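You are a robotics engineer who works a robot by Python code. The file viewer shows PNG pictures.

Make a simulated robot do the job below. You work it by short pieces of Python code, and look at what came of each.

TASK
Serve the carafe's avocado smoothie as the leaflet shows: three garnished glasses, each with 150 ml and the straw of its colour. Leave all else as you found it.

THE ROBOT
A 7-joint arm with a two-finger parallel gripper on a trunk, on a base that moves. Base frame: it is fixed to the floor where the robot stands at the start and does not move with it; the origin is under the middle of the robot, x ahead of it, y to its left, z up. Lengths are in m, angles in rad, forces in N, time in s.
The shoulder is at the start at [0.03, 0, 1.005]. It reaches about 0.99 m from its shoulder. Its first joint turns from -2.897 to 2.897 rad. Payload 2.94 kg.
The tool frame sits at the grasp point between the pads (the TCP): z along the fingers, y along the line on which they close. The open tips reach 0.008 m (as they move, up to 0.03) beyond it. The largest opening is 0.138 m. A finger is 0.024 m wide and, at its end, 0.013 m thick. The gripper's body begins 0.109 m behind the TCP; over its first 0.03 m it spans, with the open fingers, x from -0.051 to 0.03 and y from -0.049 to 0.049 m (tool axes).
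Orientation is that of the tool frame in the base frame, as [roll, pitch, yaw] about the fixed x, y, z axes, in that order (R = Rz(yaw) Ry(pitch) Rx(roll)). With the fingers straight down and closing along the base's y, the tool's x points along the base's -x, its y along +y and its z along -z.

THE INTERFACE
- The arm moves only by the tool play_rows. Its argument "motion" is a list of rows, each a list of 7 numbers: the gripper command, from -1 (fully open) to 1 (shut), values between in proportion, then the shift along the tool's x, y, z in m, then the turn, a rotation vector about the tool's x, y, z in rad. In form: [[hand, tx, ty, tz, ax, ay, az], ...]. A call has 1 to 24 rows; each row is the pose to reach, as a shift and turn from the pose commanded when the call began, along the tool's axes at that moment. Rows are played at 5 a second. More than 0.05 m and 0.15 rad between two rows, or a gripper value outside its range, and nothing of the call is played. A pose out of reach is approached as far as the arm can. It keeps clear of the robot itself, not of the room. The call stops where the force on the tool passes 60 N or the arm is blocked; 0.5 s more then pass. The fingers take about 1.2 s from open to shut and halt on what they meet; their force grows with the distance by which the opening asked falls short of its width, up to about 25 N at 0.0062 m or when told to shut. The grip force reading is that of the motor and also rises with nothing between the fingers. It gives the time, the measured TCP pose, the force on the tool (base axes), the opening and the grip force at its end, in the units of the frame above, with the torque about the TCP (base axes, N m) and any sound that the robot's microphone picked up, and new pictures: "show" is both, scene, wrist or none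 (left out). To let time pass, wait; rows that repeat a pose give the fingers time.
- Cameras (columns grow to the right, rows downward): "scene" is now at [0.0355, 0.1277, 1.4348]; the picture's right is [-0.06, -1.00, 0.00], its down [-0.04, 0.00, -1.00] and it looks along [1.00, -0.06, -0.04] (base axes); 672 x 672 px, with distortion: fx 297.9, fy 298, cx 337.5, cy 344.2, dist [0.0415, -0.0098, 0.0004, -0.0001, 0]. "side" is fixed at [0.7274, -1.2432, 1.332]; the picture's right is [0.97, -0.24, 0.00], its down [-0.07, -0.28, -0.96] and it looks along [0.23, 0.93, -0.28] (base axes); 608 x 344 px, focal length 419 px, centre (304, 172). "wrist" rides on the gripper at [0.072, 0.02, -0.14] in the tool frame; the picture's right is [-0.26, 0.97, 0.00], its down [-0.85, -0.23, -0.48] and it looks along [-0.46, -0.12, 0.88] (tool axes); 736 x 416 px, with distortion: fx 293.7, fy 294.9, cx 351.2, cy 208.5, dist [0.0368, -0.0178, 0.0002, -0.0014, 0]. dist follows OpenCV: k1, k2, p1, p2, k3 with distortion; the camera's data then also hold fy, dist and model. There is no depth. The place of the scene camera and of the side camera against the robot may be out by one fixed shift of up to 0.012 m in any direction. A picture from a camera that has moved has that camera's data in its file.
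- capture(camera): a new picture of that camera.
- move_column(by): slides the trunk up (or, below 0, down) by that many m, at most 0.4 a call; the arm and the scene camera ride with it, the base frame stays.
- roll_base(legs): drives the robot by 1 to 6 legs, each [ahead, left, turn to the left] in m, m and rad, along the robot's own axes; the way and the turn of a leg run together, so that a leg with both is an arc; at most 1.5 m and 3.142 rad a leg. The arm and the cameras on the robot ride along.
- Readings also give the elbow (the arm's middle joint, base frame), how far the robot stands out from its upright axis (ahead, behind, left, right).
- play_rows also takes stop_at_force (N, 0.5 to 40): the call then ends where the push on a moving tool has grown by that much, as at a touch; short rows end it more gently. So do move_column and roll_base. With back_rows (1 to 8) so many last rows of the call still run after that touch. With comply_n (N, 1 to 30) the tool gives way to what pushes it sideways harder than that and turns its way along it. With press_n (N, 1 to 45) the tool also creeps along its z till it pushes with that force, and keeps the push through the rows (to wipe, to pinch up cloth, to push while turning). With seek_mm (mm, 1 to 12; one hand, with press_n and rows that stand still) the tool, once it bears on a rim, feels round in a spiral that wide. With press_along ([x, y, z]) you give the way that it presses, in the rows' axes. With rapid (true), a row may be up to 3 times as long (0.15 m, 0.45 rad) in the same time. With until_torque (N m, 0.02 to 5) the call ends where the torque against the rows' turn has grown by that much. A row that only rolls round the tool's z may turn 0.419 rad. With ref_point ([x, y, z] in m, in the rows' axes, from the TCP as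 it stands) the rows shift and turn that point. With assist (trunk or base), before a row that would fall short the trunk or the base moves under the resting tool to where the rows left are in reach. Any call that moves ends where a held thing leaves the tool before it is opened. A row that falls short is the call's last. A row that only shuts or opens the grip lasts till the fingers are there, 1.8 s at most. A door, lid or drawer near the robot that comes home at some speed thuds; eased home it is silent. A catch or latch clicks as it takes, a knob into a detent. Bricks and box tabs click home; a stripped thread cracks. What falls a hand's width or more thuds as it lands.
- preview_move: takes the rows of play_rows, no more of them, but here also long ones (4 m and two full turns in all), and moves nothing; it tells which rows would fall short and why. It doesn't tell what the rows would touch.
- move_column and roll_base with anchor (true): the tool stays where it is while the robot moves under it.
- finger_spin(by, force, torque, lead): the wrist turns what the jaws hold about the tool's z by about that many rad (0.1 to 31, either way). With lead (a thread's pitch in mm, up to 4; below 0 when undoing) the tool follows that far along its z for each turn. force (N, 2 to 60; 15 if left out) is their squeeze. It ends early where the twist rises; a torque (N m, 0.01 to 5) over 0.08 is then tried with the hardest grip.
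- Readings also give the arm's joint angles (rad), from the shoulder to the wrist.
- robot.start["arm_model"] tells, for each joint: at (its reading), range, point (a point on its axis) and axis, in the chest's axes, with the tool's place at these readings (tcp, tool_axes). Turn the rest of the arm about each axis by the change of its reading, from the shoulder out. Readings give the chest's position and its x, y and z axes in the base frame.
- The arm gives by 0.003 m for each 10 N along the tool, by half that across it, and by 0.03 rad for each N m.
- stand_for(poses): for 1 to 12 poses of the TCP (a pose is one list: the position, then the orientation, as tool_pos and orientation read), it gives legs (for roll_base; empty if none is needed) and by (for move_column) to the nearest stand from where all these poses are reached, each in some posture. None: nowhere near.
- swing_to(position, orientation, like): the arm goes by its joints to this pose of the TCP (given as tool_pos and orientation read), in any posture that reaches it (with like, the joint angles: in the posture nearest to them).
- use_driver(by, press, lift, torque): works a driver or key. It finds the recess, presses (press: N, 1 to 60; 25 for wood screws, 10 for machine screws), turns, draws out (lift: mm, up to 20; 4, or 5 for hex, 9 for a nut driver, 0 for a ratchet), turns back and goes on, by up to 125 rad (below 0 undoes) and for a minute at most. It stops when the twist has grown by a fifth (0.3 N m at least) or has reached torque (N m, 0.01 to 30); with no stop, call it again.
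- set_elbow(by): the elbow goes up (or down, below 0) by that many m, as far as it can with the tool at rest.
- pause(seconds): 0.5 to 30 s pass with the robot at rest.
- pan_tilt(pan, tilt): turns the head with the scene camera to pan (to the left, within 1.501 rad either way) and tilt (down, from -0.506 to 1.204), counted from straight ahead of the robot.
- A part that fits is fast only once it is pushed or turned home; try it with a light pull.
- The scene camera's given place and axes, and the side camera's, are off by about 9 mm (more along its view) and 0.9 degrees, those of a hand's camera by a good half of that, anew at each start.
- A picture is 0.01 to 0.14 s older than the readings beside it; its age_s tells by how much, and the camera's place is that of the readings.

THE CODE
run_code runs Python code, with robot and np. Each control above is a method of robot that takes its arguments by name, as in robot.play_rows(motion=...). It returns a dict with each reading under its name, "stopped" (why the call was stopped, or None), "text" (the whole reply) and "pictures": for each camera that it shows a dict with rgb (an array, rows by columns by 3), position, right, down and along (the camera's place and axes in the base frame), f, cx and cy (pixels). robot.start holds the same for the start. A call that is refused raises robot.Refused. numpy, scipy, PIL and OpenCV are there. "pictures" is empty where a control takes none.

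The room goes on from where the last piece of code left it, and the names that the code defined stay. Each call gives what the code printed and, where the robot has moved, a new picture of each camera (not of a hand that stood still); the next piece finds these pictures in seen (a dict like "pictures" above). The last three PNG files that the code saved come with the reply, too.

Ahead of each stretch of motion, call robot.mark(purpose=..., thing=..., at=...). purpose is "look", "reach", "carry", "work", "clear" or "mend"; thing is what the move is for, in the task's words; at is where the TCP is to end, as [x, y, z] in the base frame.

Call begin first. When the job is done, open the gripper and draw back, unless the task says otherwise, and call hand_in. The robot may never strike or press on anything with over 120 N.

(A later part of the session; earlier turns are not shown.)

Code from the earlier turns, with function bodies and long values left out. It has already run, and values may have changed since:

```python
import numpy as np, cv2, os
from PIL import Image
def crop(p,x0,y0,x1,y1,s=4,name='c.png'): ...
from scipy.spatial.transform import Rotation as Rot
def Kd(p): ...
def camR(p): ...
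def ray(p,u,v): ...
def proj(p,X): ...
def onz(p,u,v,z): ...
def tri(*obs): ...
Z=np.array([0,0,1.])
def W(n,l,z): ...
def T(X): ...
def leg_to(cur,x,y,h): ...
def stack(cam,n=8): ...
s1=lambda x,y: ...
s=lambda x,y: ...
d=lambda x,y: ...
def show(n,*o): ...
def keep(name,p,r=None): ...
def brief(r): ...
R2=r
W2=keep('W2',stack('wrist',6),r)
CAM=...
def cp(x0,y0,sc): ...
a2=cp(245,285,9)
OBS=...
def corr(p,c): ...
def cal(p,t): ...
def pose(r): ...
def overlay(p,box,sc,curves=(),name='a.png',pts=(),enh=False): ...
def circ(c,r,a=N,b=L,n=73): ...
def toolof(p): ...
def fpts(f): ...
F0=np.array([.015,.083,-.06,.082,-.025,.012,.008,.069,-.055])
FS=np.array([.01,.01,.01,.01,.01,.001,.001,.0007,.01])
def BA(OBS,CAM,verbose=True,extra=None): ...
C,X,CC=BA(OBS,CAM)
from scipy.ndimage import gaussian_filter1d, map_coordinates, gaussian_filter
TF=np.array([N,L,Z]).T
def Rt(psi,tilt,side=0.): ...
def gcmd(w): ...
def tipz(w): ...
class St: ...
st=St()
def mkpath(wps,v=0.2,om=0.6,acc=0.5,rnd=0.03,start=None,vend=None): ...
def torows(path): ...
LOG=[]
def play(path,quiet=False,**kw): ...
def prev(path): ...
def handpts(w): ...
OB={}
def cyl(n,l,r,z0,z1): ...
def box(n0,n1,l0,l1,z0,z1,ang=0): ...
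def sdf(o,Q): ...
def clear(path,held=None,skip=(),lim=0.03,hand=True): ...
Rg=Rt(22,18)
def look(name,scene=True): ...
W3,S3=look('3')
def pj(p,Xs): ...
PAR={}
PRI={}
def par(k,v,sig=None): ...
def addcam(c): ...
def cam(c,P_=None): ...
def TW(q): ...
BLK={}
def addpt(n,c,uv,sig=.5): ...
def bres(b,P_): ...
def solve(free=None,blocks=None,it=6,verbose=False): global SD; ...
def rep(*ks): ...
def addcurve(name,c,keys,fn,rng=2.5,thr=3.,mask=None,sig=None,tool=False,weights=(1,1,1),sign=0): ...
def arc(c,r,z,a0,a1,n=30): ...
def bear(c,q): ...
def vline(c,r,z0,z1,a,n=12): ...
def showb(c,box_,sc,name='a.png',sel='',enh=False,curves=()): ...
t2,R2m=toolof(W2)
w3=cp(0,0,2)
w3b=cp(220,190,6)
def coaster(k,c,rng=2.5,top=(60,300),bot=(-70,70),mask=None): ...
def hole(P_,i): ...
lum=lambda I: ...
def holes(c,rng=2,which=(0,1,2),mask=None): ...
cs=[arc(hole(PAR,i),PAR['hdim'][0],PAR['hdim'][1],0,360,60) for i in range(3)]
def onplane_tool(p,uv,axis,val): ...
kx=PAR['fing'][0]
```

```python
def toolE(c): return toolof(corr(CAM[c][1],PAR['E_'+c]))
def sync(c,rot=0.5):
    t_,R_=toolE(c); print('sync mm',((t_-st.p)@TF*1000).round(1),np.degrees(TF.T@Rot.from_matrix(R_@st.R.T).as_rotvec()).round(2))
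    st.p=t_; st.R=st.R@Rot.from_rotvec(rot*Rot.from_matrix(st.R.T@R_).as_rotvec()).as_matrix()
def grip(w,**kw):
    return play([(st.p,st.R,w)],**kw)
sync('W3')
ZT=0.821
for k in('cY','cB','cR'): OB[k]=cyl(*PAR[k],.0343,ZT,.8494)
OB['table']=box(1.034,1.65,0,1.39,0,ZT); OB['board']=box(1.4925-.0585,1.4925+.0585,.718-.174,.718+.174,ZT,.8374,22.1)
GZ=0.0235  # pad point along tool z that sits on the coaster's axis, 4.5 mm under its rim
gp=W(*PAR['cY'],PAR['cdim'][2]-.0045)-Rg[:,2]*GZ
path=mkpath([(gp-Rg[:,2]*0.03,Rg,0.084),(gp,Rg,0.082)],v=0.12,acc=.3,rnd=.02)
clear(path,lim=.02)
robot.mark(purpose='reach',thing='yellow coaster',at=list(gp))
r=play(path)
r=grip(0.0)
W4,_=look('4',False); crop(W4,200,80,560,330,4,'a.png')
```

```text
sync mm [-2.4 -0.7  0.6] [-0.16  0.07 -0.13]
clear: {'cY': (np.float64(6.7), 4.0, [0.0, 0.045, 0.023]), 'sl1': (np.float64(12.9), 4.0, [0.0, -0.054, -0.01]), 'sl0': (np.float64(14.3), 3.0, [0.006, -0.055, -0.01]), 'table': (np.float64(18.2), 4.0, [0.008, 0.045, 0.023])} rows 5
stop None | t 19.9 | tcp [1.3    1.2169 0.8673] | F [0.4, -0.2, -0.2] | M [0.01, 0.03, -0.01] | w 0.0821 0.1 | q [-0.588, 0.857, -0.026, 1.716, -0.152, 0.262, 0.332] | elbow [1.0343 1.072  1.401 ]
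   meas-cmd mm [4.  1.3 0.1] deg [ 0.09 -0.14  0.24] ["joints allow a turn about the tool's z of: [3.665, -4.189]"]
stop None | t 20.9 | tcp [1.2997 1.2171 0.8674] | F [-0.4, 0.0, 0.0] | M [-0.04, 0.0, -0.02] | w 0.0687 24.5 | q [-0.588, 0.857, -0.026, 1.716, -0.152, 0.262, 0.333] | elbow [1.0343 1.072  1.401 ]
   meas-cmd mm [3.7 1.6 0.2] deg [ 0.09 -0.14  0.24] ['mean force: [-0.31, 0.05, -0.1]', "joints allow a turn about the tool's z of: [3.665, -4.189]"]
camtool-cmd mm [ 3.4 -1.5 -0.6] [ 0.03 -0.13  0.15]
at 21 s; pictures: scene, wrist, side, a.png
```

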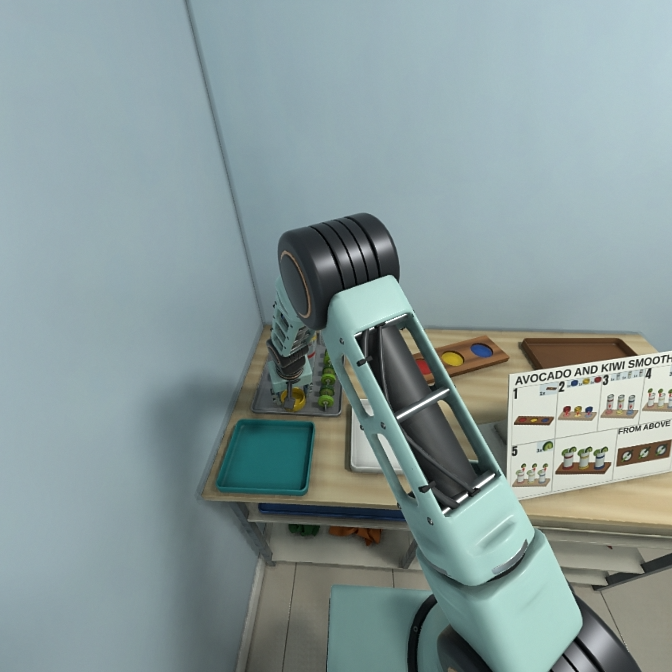

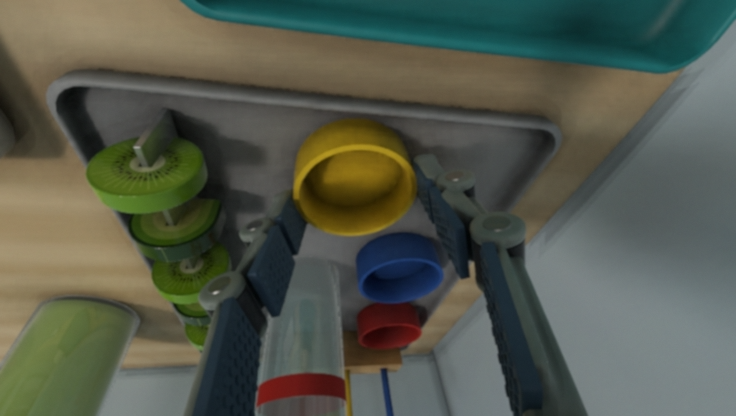

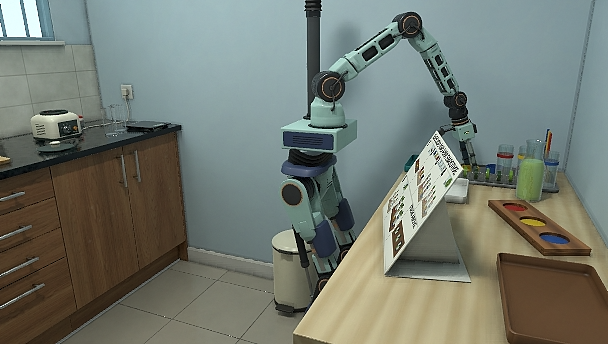

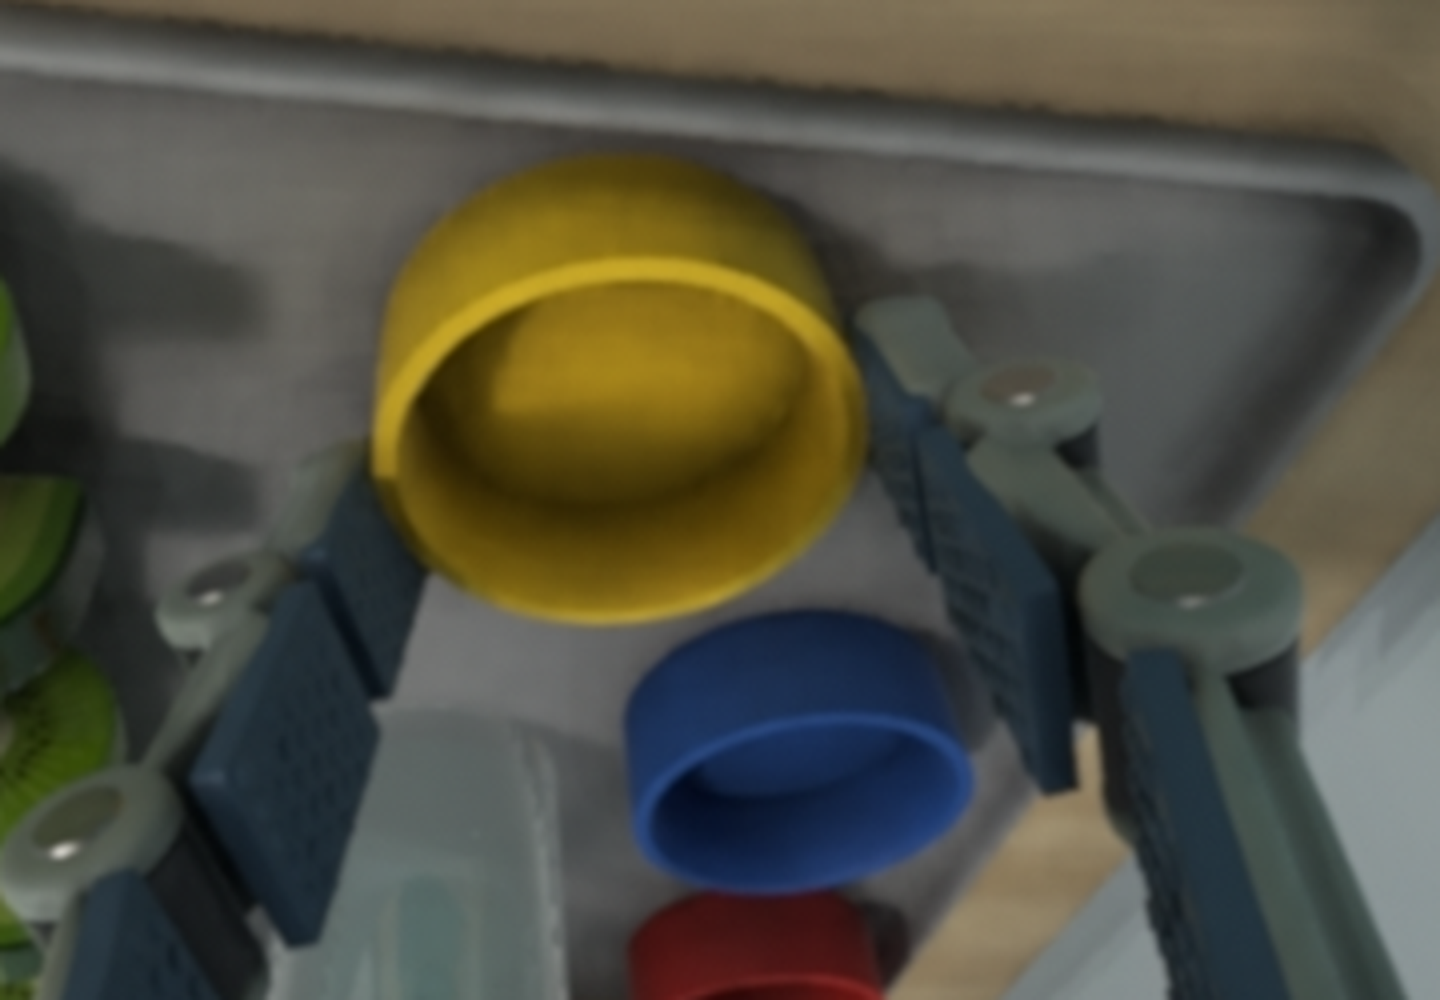

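```python
r4=st.r
par('cY4',PAR['cY'])
for rng in(4,2):
    coaster('cB','W4',rng,top=(90,270)); coaster('cY4','W4',rng,top=(130,230),bot=(-75,75)); coaster('cR','W4',rng,top=(90,270),bot=None)
    solve()
rep('C_wrist','E_W3','E_W4','cY','cY4','cB','cR','cdim','fing')
for c,rr in(('W3',LOG[0][2]),('W4',r4)):
    print(c,'cam',T(toolof(CAM[c][1])[0]),'BA',T(toolE(c)[0]),'read',T(rr['tool_pos']))
t_,R_=toolE('W4'); print('coaster rim centre in tool',R_.T@(W(*PAR['cY4'],PAR['cdim'][2])-t_))
w4=cp(200,80,4); kx=PAR['fing'][0]
print('A+',onplane_tool(W4,w4(1187,570),0,kx),'B+',onplane_tool(W4,w4(1018,382),0,kx),'A-',onplane_tool(W4,w4(77,818),0,kx),'B-',onplane_tool(W4,w4(217,580),0,kx), 'model adv',tipz(.0687)-.008)
AM=robot.start['arm_model']
def FK(q):
    Rm=np.eye(3); t=np.zeros(3); pts=[]
    for i in range(7):
        a=Rm@np.array(AM['axis'][i]); o=Rm@np.array(AM['point'][i])+t; pts.append(o)
        Q=Rot.from_rotvec(a/np.linalg.norm(a)*(q[i]-AM['at'][i])).as_matrix(); Rm=Q@Rm; t=Q@(t-o)+o
    return Rm@np.array(AM['tcp'])+t, Rm@np.array(AM['tool_axes']).T, np.array(pts)
def FKw(r,q=None):
    p,R_,pts=FK(r['joint angles'] if q is None else q); A=np.array(r['chest axes']).T; return np.array(r['chest position'])+A@p,A@R_,np.array(r['chest position'])+pts@A.T
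for rr in(R2,LOG[0][2],r4): print('FK',T(FKw(rr)[0]),T(rr['tool_pos']))
showb('W4',(270,100,460,360),5)
```

```text
C_wrist [-0.0029, -0.0046, 0.0104, -0.0036, -0.0026, 0.005] sd mm [0.3, 0.7, 1.4, 1.6, 1.8, 1.0]
E_W3 [-0.0001, 0.0001, -0.0001, -0.0002, 0.0001, 0.0006] sd mm [0.6, 0.6, 0.6, 1.2, 1.3, 1.4]
E_W4 [0.0006, -0.0002, -0.0001, -0.0001, 0.0005, -0.0002] sd mm [0.6, 0.6, 0.6, 1.2, 1.3, 1.4]
cY [1.303, 1.2176] sd mm [1.0, 0.7]
cY4 [1.3036, 1.2164] sd mm [1.0, 0.7]
cB [1.3968, 1.2664] sd mm [1.1, 0.8]
cR [1.51, 1.283] sd mm [1.4, 0.9]
cdim [0.0341, 0.8252, 0.8497] sd mm [0.1, 1.6, 1.6]
fing [0.0117, 0.0838, -0.0691, 0.083, -0.0289, 0.0111, 0.0073, 0.0695, -0.0665] sd mm [0.7, 0.5, 1.5, 0.5, 1.6, 0.3, 1.3, 0.5, 1.4]
W3 cam [1.2667 1.2051 0.9424] BA [1.2667 1.205  0.9426] read [1.2666 1.2073 0.9439]
W4 cam [1.2993 1.2141 0.8666] BA [1.2991 1.2147 0.8667] read [1.2997 1.2171 0.8674]
coaster rim centre in tool [ 0.00069485 -0.00016574  0.0176131 ]
A+ [ 0.0117  0.0488 -0.0485] B+ [ 0.0117  0.0477 -0.0082] A- [ 0.0117 -0.0492 -0.0484] B- [ 0.0117 -0.0483 -0.0082] model adv 0.020478220139538587
FK [1.1451 0.7978 1.2559] [1.145  0.7984 1.2562]
FK [1.2664 1.2061 0.9416] [1.2666 1.2073 0.9439]
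FK [1.2991 1.2164 0.8659] [1.2997 1.2171 0.8674]
at 21 s; pictures: a.png
```

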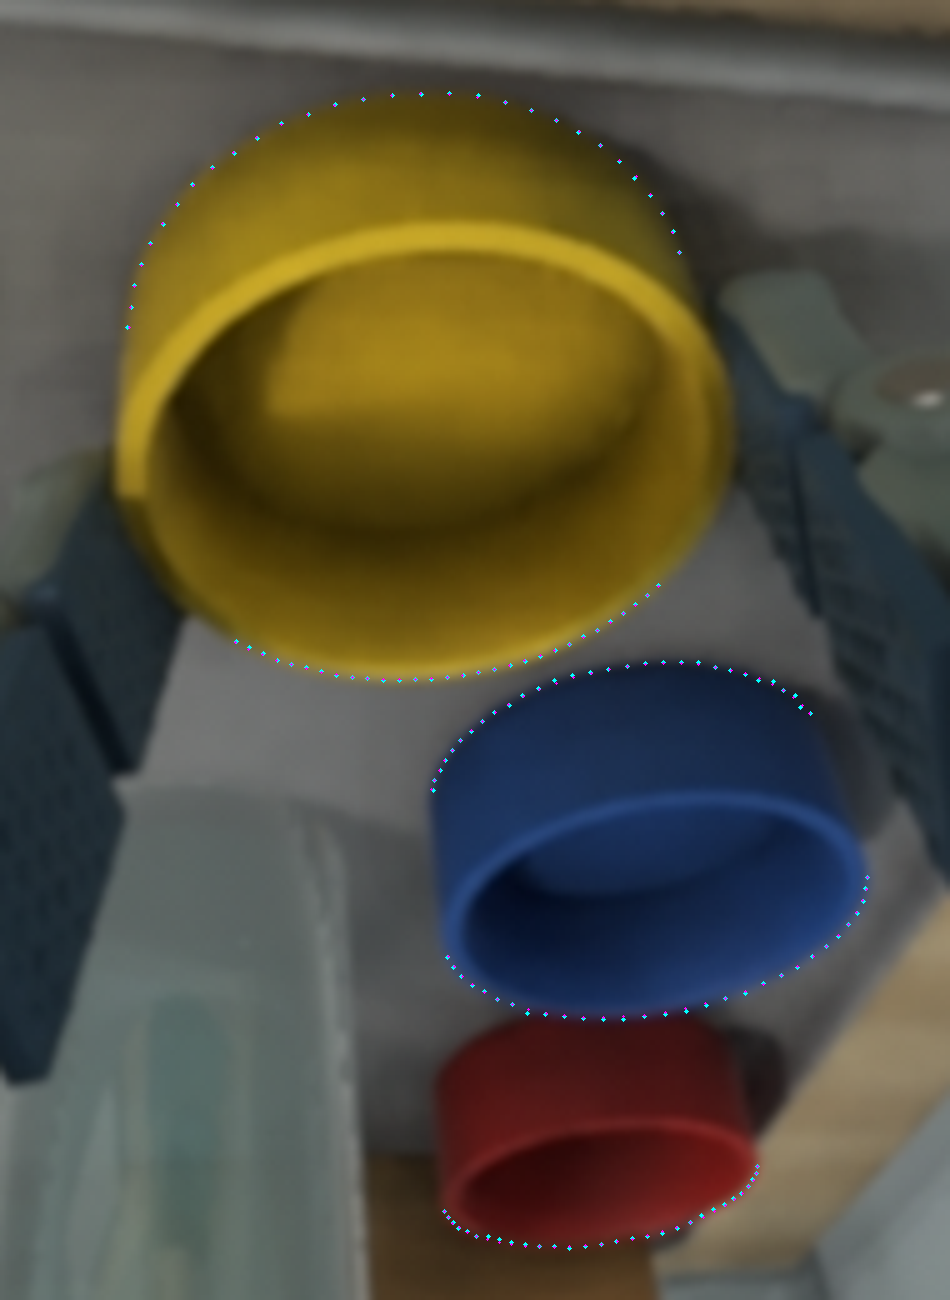

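```python
sync('W4')
def cylpts(top,axis,r,h,rs=.003):
    axis=np.array(axis); a=np.cross(axis,[0,1,0]); a/=np.linalg.norm(a); b=np.cross(axis,a)
    return np.array([list(top-axis*z+(r-rs)*(np.cos(t)*a+np.sin(t)*b))+[rs] for z in np.linspace(rs,h-rs,max(int(h/.008),2)) for t in np.linspace(0,2*np.pi,20,endpoint=False)])
t_,R_=toolE('W4'); hrim=R_.T@(W(*PAR['cY4'],PAR['cdim'][2])-t_); hax=R_.T@Z
held=cylpts(hrim,hax,.0341,.0245); OB.pop('cY')
Rp=Rt(-12,18)
def above(i,h,R_): return W(*hole(PAR,i),PAR['hdim'][1]+h+.0245)-R_@hrim
path=mkpath([(st.p+W(-.005,0,.09),Rg,0),(W(1.33,0.98,0.99),Rt(5,18)),(above(1,.09,Rp)+W(-.01,.02,0),Rp),(above(1,.025,Rp),Rp)],v=.25,rnd=.05)
clear(path,held); prev(path)
robot.mark(purpose='carry',thing='yellow coaster',at=list(above(1,-.008,Rp)))
r=play(path)
W5,S5=look('5'); crop(W5,100,40,620,330,2.8,'a.png')
```

```text
sync mm [ 3.1 -0.8 -0.5] [ 0.04 -0.14  0.17]
clear: {'table': (np.float64(18.7), 0.0, [-0.022, -0.0, 0.048]), 'board': (np.float64(25.1), 15.0, [-0.022, -0.0, 0.048])} rows 16
preview: every row is in reach
stop None | t 24.5 | tcp [1.4865 0.7209 0.9021] | F [-0.6, -0.5, -0.3] | M [0.02, 0.0, 0.01] | w 0.0687 25.1 | q [0.274, 1.068, -0.002, 1.122, 0.037, 0.639, -0.086] | elbow [1.1124 0.8162 1.3364]
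   meas-cmd mm [-1.5  2.2 -2. ] deg [0.22 0.08 0.14] ["joints allow a turn about the tool's z of: [3.665, -3.491]"]
camtool-cmd mm [-2.4  0.2 -3.7] [ 0.15  0.06 -0.07]
at 24 s; pictures: scene, wrist, side, a.png
```

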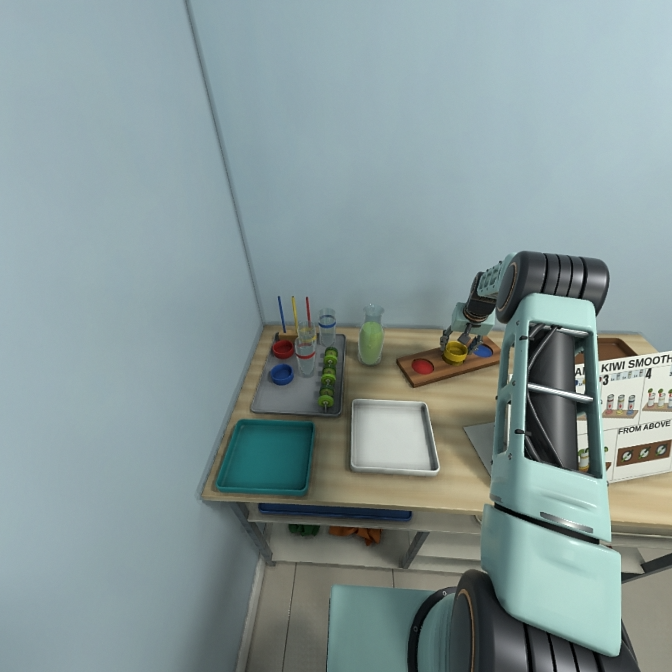

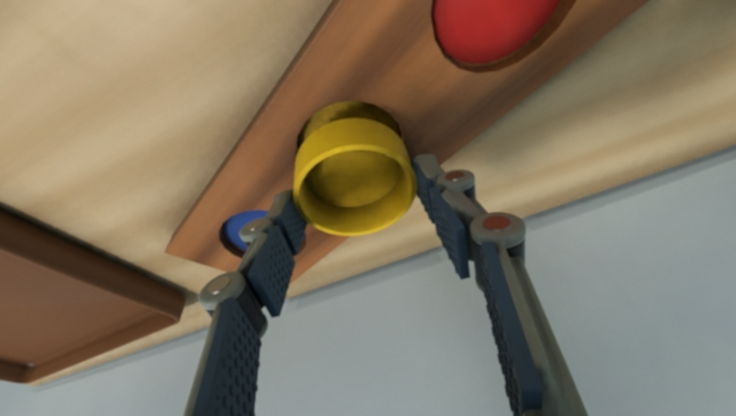

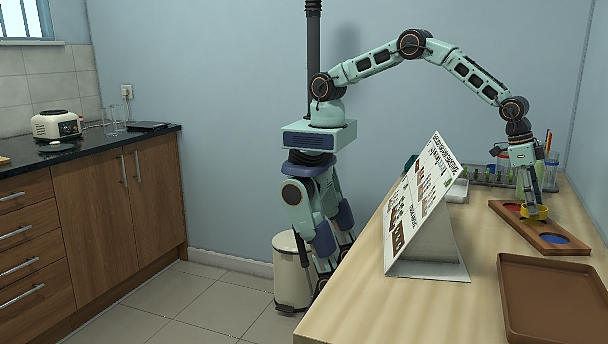

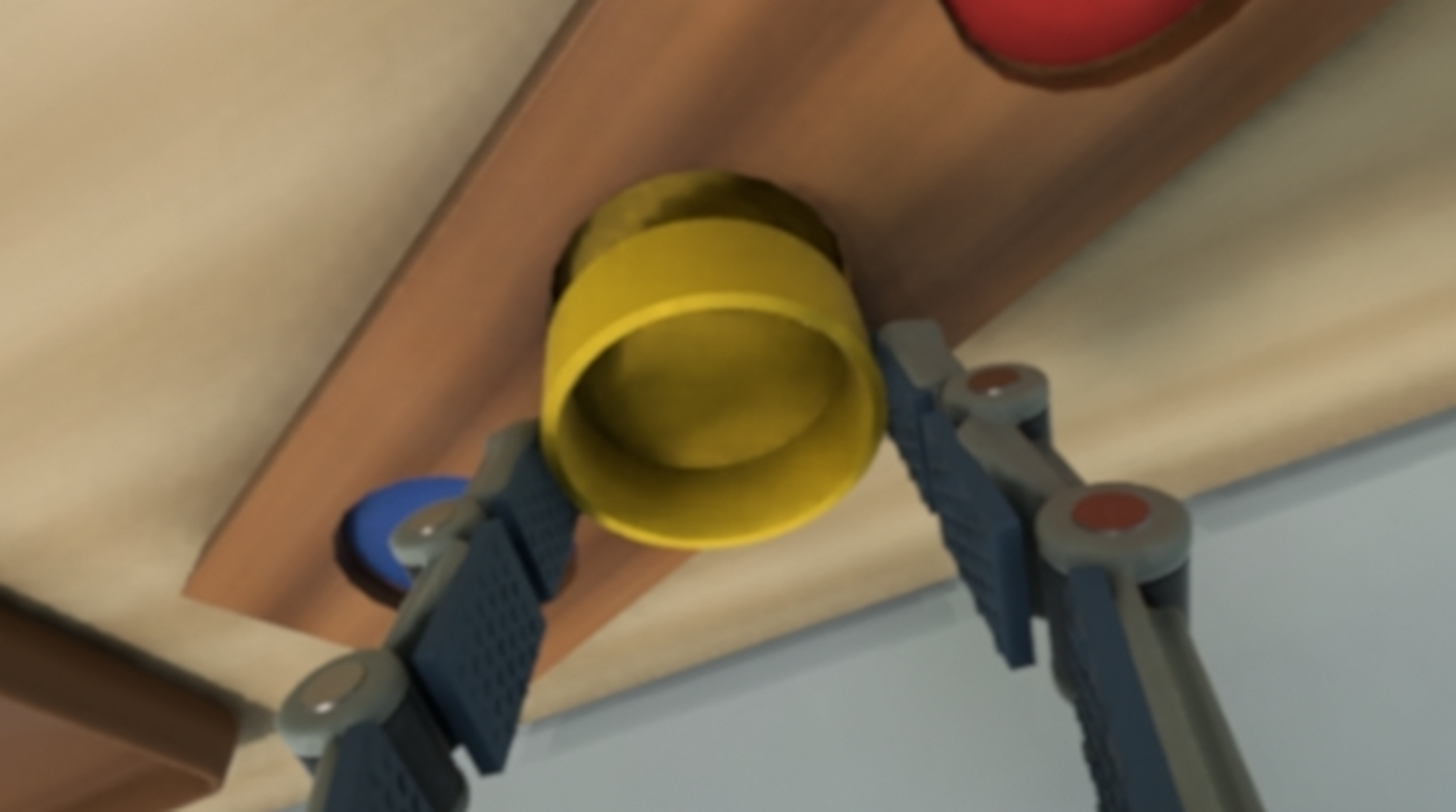

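```python
w5=cp(100,40,2.8)
def hcurve(i,c,a0,a1,rng,z=1,tag='',**kw):
    b=bear(c,hole(PAR,i))
    return addcurve('h%d%s%d_%d'%(i,c,z,a0),c,['brd','hdim'],lambda P_:arc(hole(P_,i),P_['hdim'][0],P_['hdim'][z],b+a0,b+a1),rng,**kw)
redc=lambda I:I[...,0]-2*I[...,1]+.5*I[...,2]; bluc=lambda I:I[...,2]-I[...,0]; yelc=lambda I:I[...,0]+I[...,1]-2*I[...,2]
addpt('bFR','W5',w5(184,594),1.)
for rng in(4,2.5,1.5):
    hcurve(1,'W5',-75,65,rng,weights=lambda I:I[...,0]-I[...,1]+I[...,2])
    hcurve(0,'W5',100,260,rng,weights=lum); hcurve(0,'W5',120,240,rng,z=2,weights=redc)
    hcurve(2,'W5',-60,60,rng,weights=bluc,mask=lambda uv:uv[:,0]<262)
    solve()
rep('brd','hdim','cdim','C_wrist','E_W5')
def heldfn(key,c,a0,a1,depth,rad,n=30):
    t_,R_=toolof(CAM[c][1])
    def fn(P_):
        h=P_[key]; Rh=R_@Rot.from_rotvec([h[3],h[4],0]).as_matrix(); a=np.radians(np.linspace(a0,a1,n))[:,None]
        return t_+R_@h[:3]+Rh[:,2]*depth(P_)+rad(P_)*(np.cos(a)*Rh[:,0]+np.sin(a)*Rh[:,1])
    return fn
def fit_held_coaster(key,c,ch,tilt):
    if key not in PAR: par(key,np.r_[hrim,0,np.radians(tilt)],[.005]*3+[.05,.05])
    for rng in(4,2):
        addcurve(key+c+'t',c,[key,'cdim'],heldfn(key,c,125,235,lambda P_:0,lambda P_:P_['cdim'][0]),rng,weights=ch,tool=True)
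        addcurve(key+c+'b',c,[key,'cdim'],heldfn(key,c,-70,80,lambda P_:P_['cdim'][2]-P_['cdim'][1],lambda P_:P_['cdim'][0]),rng,weights=ch,tool=True)
        solve([key])
    rep(key); print('tilt deg',np.degrees(PAR[key][3:]).round(2))
print(hax,hrim)
fit_held_coaster('hY','W5',yelc,18)
def heldworld(key,c,depth):
    t_,R_=toolE(c); h=PAR[key]; Rh=R_@Rot.from_rotvec([h[3],h[4],0]).as_matrix(); return T(t_+R_@h[:3]+Rh[:,2]*depth),np.degrees(Rh[:,2]@TF)[:2].round(2)
print(heldworld('hY','W5',.0245),hole(PAR,1))
showb('W5',(200,0,600,280),3.6)
```

```text
brd [1.4922, 0.7175, 0.3847, 0.1122] sd mm [1.1, 0.5, 1.9, 0.3]
hdim [0.0356, 0.8389, 0.8283] sd mm [0.1, 1.6, 1.6]
cdim [0.0341, 0.8249, 0.8494] sd mm [0.1, 1.6, 1.6]
C_wrist [-0.0028, -0.0048, 0.0107, -0.0041, -0.003, 0.0049] sd mm [0.3, 0.7, 1.4, 1.4, 1.7, 1.0]
E_W5 [0.0, 0.0002, 0.0004, -0.001, -0.0002, -0.0009] sd mm [0.6, 0.6, 0.7, 1.4, 1.4, 1.2]
[-3.11448770e-01 -2.70535282e-04 -9.50262906e-01] [ 0.00069485 -0.00016574  0.0176131 ]
hY [0.0012, 0.0003, 0.0169, 0.0167, 0.3224] sd mm [0.1, 0.3, 0.4, 11.8, 10.8]
tilt deg [ 0.95 18.47]
(array([1.4898, 0.7179, 0.8594]), array([-0.68, -0.73])) [1.49220639 0.71746153]
at 24 s; pictures: a.png
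```

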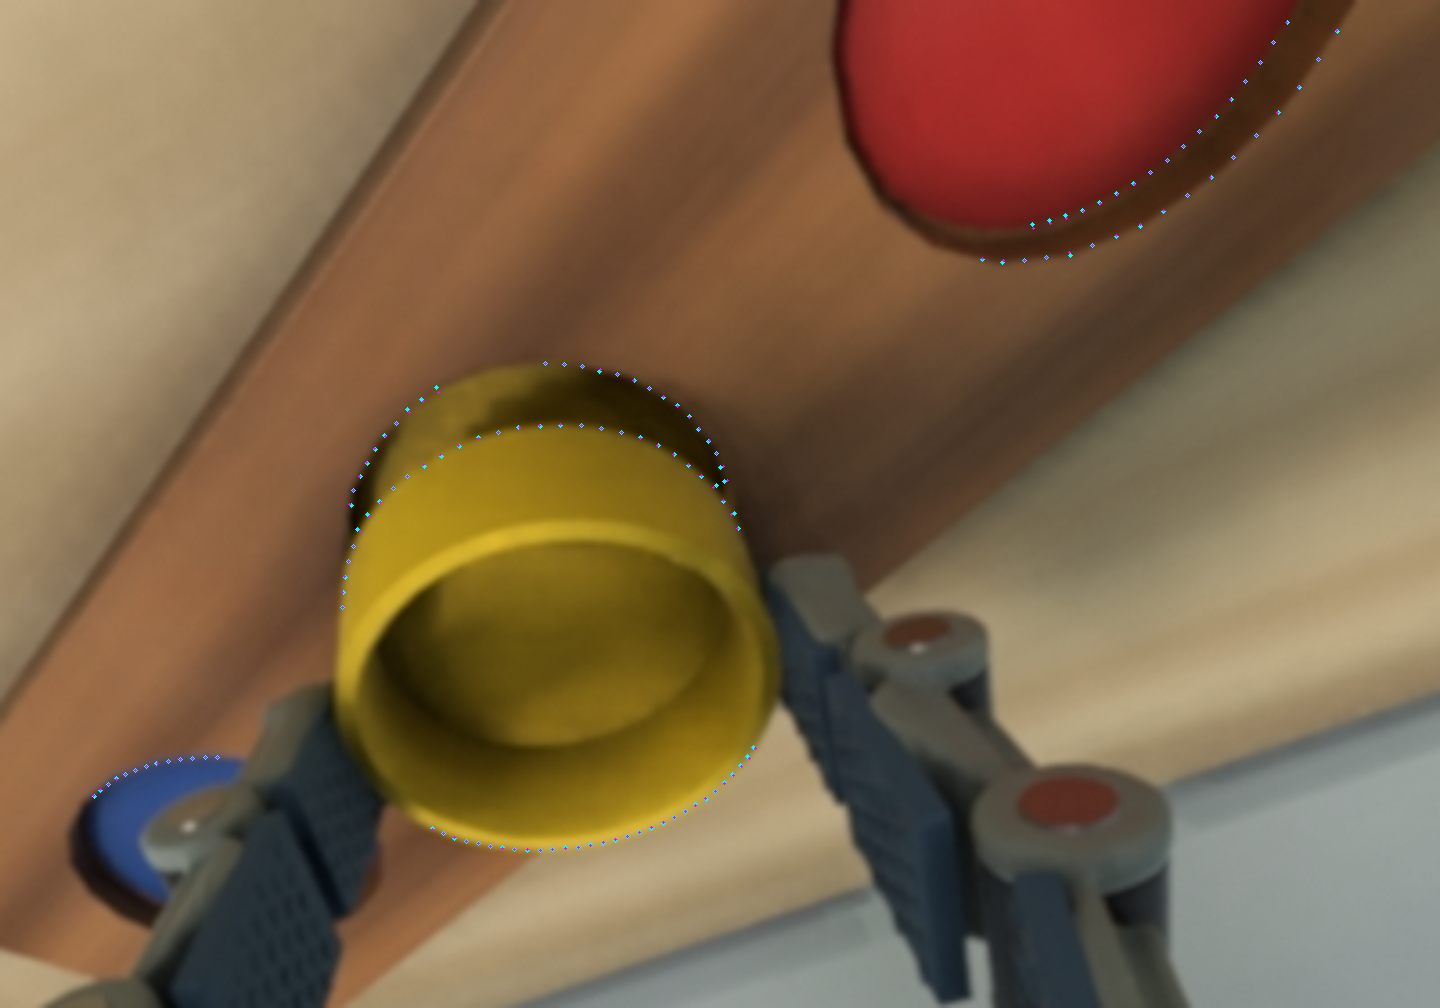

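```python
def now():
    p=robot.capture(camera='wrist')['pictures']['wrist']; return toolof(p)
def corrected(): 
    t_,R_=now(); return t_,R_
def insert(bottom,target,z_hover,z_end,f=5.,dE=np.zeros(3),v=.05):
    """bottom: tool-frame point that is to go to target (n,l)"""
    t_,R_=now(); b=t_+dE+R_@bottom; d=W(*target,z_hover)-b
    r=play(mkpath([(st.p+d*[1,1,.5],),(st.p+d,)],v=v,acc=.2,rnd=.006),quiet=True)
    t_,R_=now(); b=t_+dE+R_@bottom; d=W(*target,z_end)-b; print('hover',T(b),'target',np.round(target,4),r['contact_force'])
    k=max(int(np.ceil(abs(d[2])/.003)),2)
    path=[(st.p+d*[min(1,(i+1)/1.),min(1,(i+1)/1.),(i+1)/k],st.R,st.w) for i in range(k)]
    r=play(path,stop_at_force=f)
    t_,R_=now(); print('end',T(t_+dE+R_@bottom)); return r
def heldpt(key,depth):
    h=PAR[key]; return h[:3]+Rot.from_rotvec([h[3],h[4],0]).as_matrix()[:,2]*depth
dE=toolE('W5')[0]-toolof(W5)[0]
r=insert(heldpt('hY',.0245),hole(PAR,1),0.843,0.8255,dE=dE)
W6,_=look('6',False); crop(W6,200,60,520,300,4,'a.png')
```

```text
hover [1.4929 0.7183 0.8453] target [1.4922 0.7175] [-0.2, -0.6, 0.3]
!! clock: 27.4
tool_pos: [1.6253, -0.3024, 0.875]
orientation: [3.141, 0.315, 2.297]
contact_force: [0.0, 0.7, 0.2]
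wrist_torque: [-0.01, 0.05, -0.07]
width: 0.0687
gripper_force: 24.6
joint angles: [0.274, 1.122, -0.002, 1.096, 0.037, 0.611, -0.087]
elbow: [1.3851, -0.0062, 1.3158]
joints allow a turn about the tool's z of: [3.665, -3.491]
trunk travel left (down, up): [-0.413, 0.041]
robot x, y, heading: [1.1498, 0.2828, -0.629]
stands out: [0.757, 0.283, 0.283, 0.283]
chest position: [1.15, 0.2799, 1.1911]
chest axes: [[0.809, -0.5877, 0.0001], [0.5877, 0.809, 0.0], [0.0, 0.0001, 1.0]]
head pan, tilt: [0.049, 0.749]
stopped in row 7: the force on the tool changed by as much as was asked; the commanded pose now lies on the row's line, as far along as the tool got
stop stopped in row 7: the force on the tool changed by as much as was asked; the commanded pose now lies on the row's line, as far along as the tool got | t 27.4 | tcp [1.4889 0.7185 0.875 ] | F [0.0, 0.7, 0.2] | M [-0.01, 0.05, -0.07] | w 0.0687 24.6 | q [0.274, 1.122, -0.002, 1.096, 0.037, 0.611, -0.087] | elbow [1.12   0.815  1.3158]
   meas-cmd mm [0. 0. 0.] deg [0. 0. 0.] ["joints allow a turn about the tool's z of: [3.665, -3.491]", "stopped in row 7: the force on the tool changed by as much as was asked; the commanded pose now lies on the row's line, as far along as the tool got"]
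end [1.4928 0.7184 0.8331]
camtool-cmd mm [-0.3  0.9 -0.9] [0.17 0.11 0.01]
at 27 s; pictures: scene, wrist, side, a.png
```

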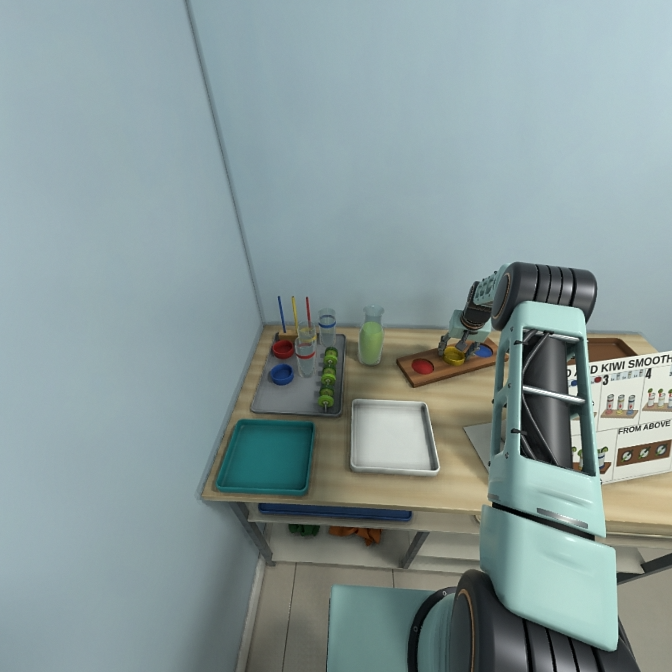

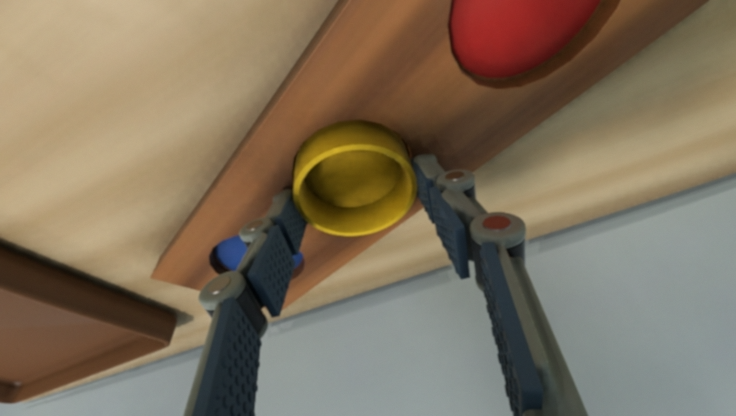

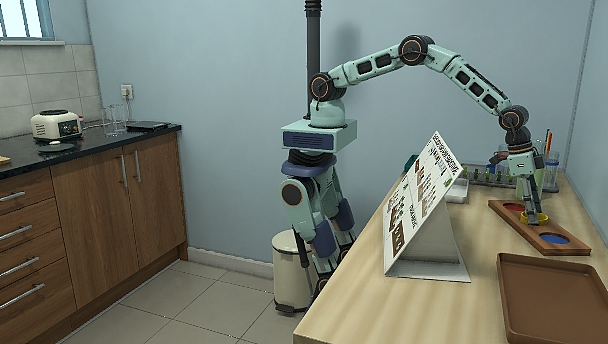

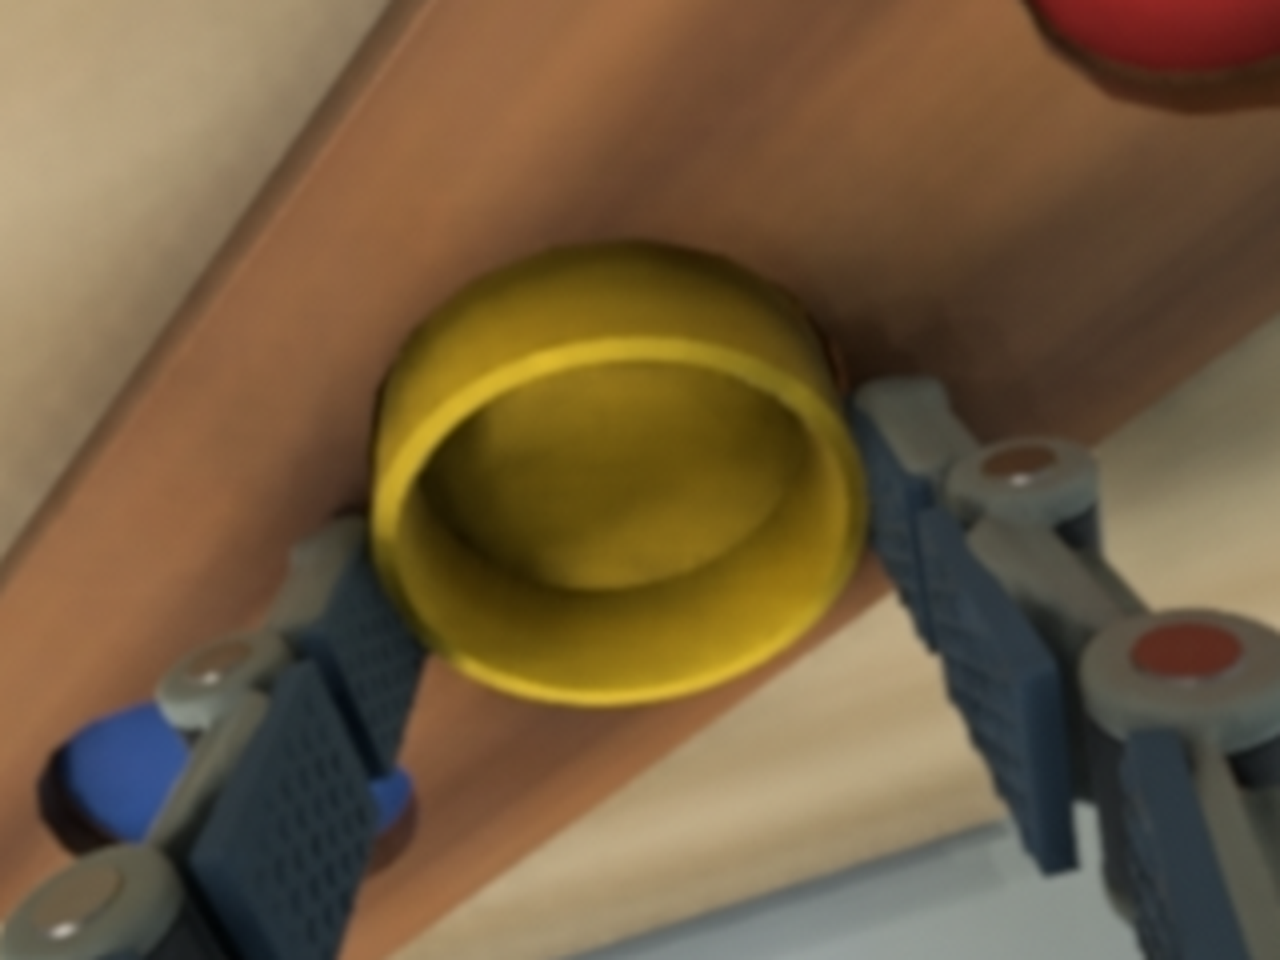

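```python
def press(f,n=5,**kw):
    r=play([(st.p,st.R,st.w)]*n,press_n=f,press_along=[float(x) for x in st.R.T@-Z],**kw); return r
robot.mark(purpose='work',thing='yellow coaster',at=list(st.p-Z*.004))
r=press(10); print(r['text'][-400:])
t_,R_=now(); print('end',T(t_+dE+R_@heldpt('hY',.0245)))
W7,_=look('7',False); crop(W7,200,60,520,300,4,'a.png'); crop(stack('side',4),490,180,585,255,12,'b.png')
```

```text
stop None | t 28.6 | tcp [1.489  0.7184 0.8748] | F [-0.3, 2.0, 9.9] | M [0.03, 0.07, 0.0] | w 0.0687 24.5 | q [0.274, 1.126, -0.002, 1.093, 0.037, 0.609, -0.086] | elbow [1.1194 0.8153 1.3149]
   meas-cmd mm [0. 0. 0.] deg [0. 0. 0.] ['mean force: [-0.83, 1.06, 7.89]', "joints allow a turn about the tool's z of: [3.665, -3.491]"]
, 0.609, -0.086]
elbow: [1.3848, -0.0056, 1.3149]
joints allow a turn about the tool's z of: [3.665, -3.491]
trunk travel left (down, up): [-0.413, 0.041]
robot x, y, heading: [1.1498, 0.2829, -0.629]
stands out: [0.757, 0.283, 0.283, 0.283]
chest position: [1.15, 0.2824, 1.1928]
chest axes: [[0.809, -0.5877, 0.0013], [0.5877, 0.809, -0.0004], [-0.0009, 0.0011, 1.0]]
head pan, tilt: [0.049, 0.749]
end [1.4934 0.717  0.8333]
camtool-cmd mm [ 0.1 -0.2 -0.5] [ 0.05 -0.07  0.06]
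at 29 s; pictures: scene, wrist, side, a.png, b.png
```

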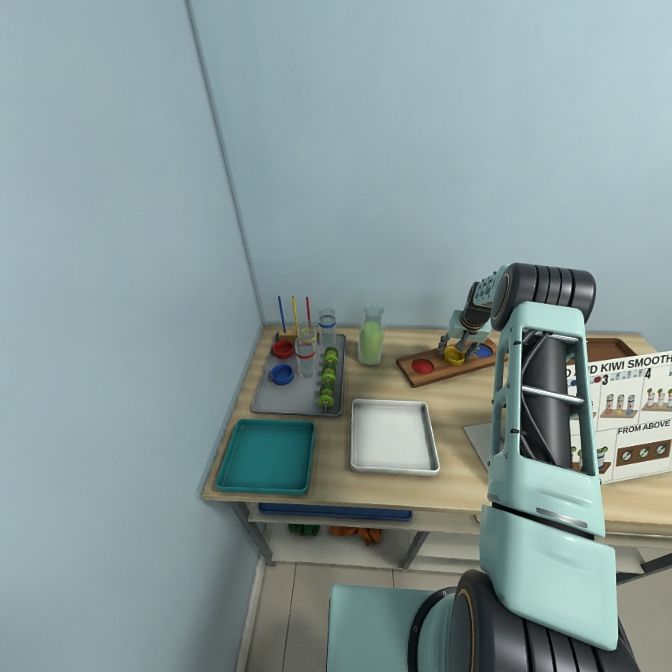

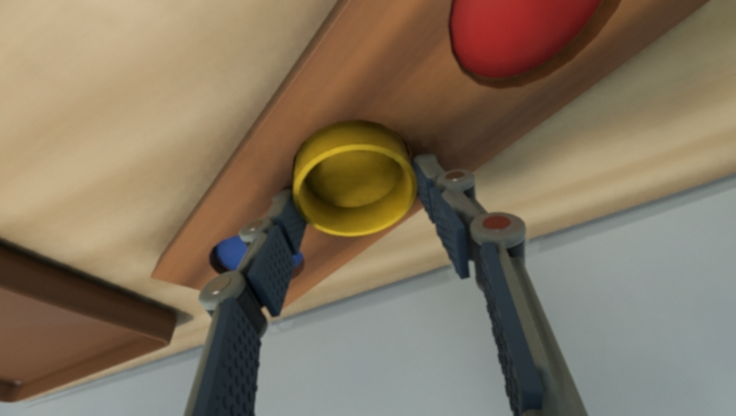

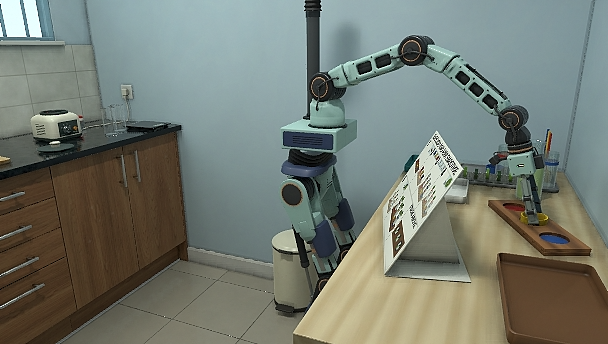

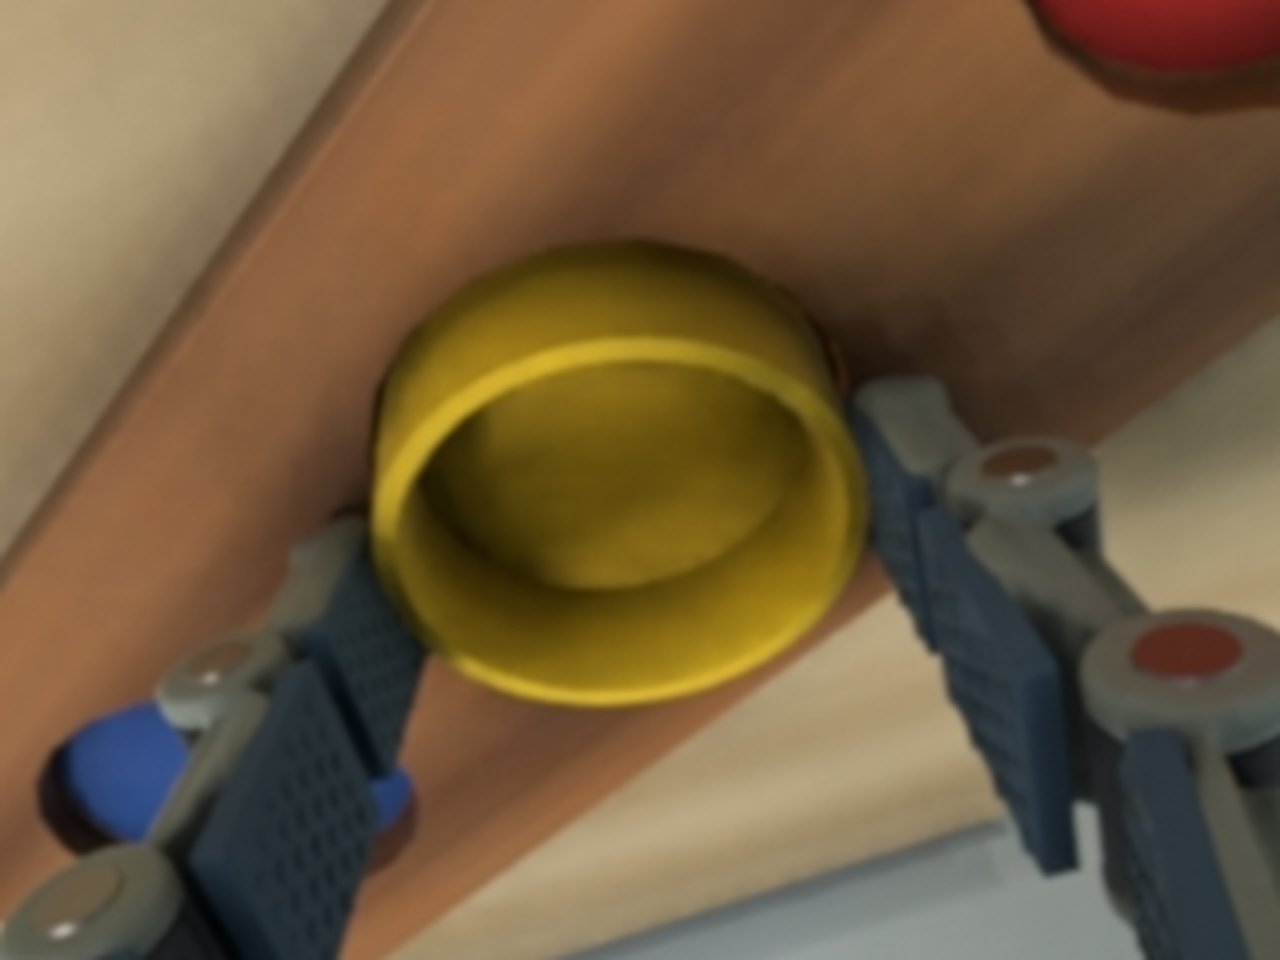

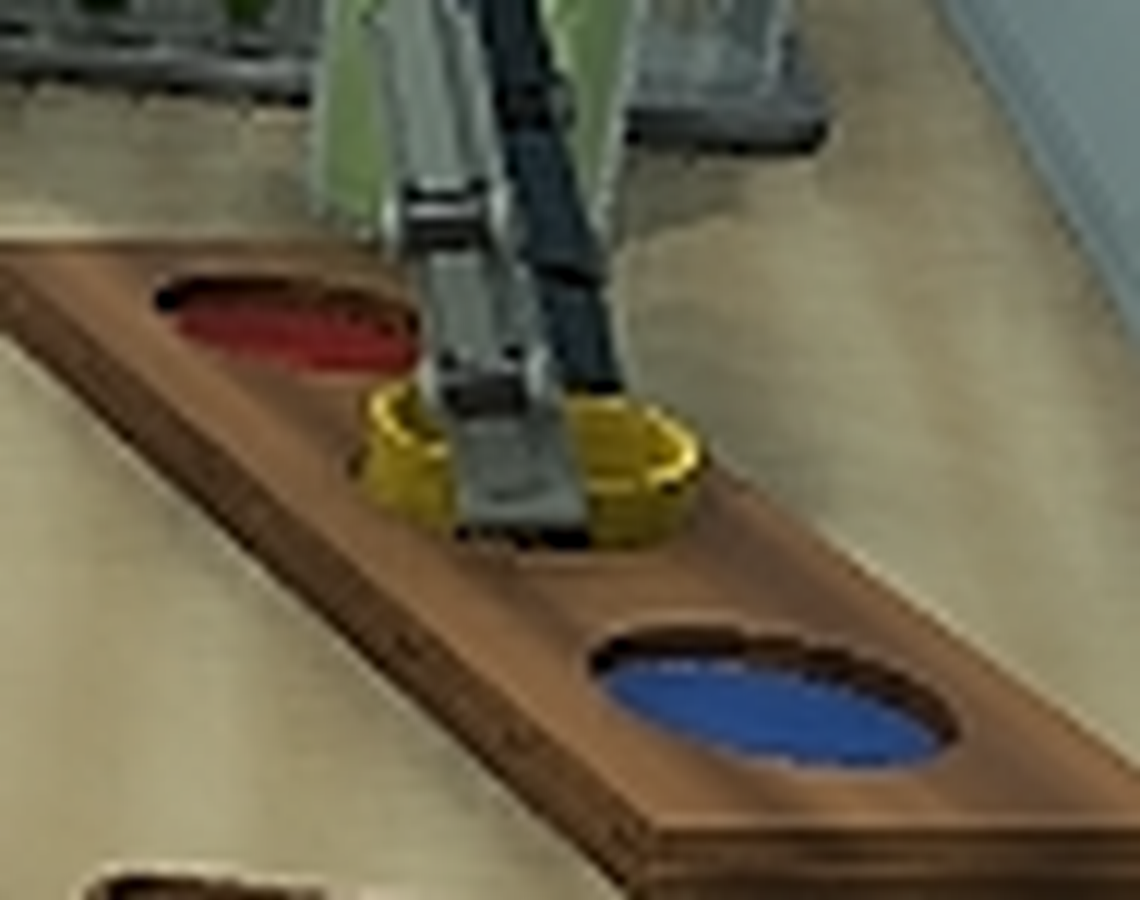

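```python
w7=cp(200,60,4)
for c in('W6','W7'):
  for rng in(3,1.5):
    hcurve(0,c,95,265,rng,weights=lum); hcurve(0,c,110,250,rng,z=2,weights=redc)
    hcurve(2,c,-100,-20,rng,weights=lum,mask=lambda uv:uv[:,0]<238);hcurve(2,c,20,130,rng,weights=lum,mask=lambda uv:uv[:,0]<232)
    hcurve(1,c,-60,60,rng,weights=lambda I:I[...,0]-I[...,1]+I[...,2])
    solve()
rep('brd','hdim','cdim','C_wrist','E_W5','E_W6','E_W7','fing')
par('hY7',PAR['hY'],[.005]*3+[.002,.002])
def rimfit(key,c,ch):
    for rng in(3,1.5):
        addcurve(key+c+'t',c,[key,'cdim'],heldfn(key,c,125,235,lambda P_:0,lambda P_:P_['cdim'][0]),rng,weights=ch,tool=True)
        addcurve(key+c+'t2',c,[key,'cdim'],heldfn(key,c,-70,70,lambda P_:0,lambda P_:P_['cdim'][0]),rng,weights=lum,tool=True)
        solve([key])
    rep(key)
rimfit('hY7','W7',yelc); solve(['hY']); rep('hY')
print(heldworld('hY','W7',.0245),hole(PAR,1))
t_,R_=toolE('W7'); print('tip corners',T(np.array([t_+R_@[.012,y,.029] for y in(-.04,.04)])))
showb('W7',(190,0,630,290),3.4)
D7=stack('side',4); CAM['D7']=('side',D7)
overlay(cam('D'),(505,190,575,250),18,[arc(hole(PAR,1),.0343,z,0,360,60) for z in(PAR['hdim'][1],PAR['hdim'][2]+.0245)],None)
p_=dict(cam('D')); p_['rgb']=D7['rgb']
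_=overlay(p_,(505,190,575,250),18,[arc(hole(PAR,1),.0343,z,0,360,60) for z in(PAR['hdim'][1],PAR['hdim'][2]+.0245)],'b.png')
```

```text
brd [1.4926, 0.7177, 0.3852, 0.1122] sd mm [0.9, 0.4, 1.6, 0.3]
hdim [0.0356, 0.839, 0.8283] sd mm [0.1, 1.4, 1.5]
cdim [0.0341, 0.8248, 0.8494] sd mm [0.1, 1.5, 1.5]
C_wrist [-0.0027, -0.005, 0.011, -0.0053, -0.0032, 0.0046] sd mm [0.3, 0.7, 1.3, 1.3, 1.4, 0.9]
E_W5 [0.0004, 0.0003, 0.0002, -0.0009, -0.0001, -0.0003] sd mm [0.5, 0.4, 0.5, 1.4, 1.3, 0.9]
E_W6 [-0.0008, 0.0004, 0.0004, -0.0012, -0.0006, -0.0017] sd mm [0.4, 0.4, 0.5, 1.3, 1.3, 0.9]
E_W7 [0.0, -0.0003, -0.0001, -0.0002, -0.0004, 0.0002] sd mm [0.4, 0.4, 0.5, 1.3, 1.2, 0.9]
fing [0.0116, 0.0839, -0.0684, 0.0829, -0.0282, 0.0111, 0.0075, 0.0694, -0.0659] sd mm [0.6, 0.5, 1.4, 0.5, 1.5, 0.3, 1.3, 0.5, 1.3]
hY7 [0.0014, 0.0, 0.0161, 0.0159, 0.322] sd mm [0.1, 0.1, 0.3, 1.9, 1.9]
hY [0.001, 0.0003, 0.017, 0.0172, 0.3223] sd mm [0.1, 0.3, 0.4, 11.8, 10.8]
(array([1.4929, 0.7173, 0.8331]), array([-0.43, -0.87])) [1.4925928  0.71774939]
tip corners [[1.4782 0.6797 0.8428]
 [1.4949 0.7579 0.8429]]
at 29 s; pictures: a.png, b.png
```

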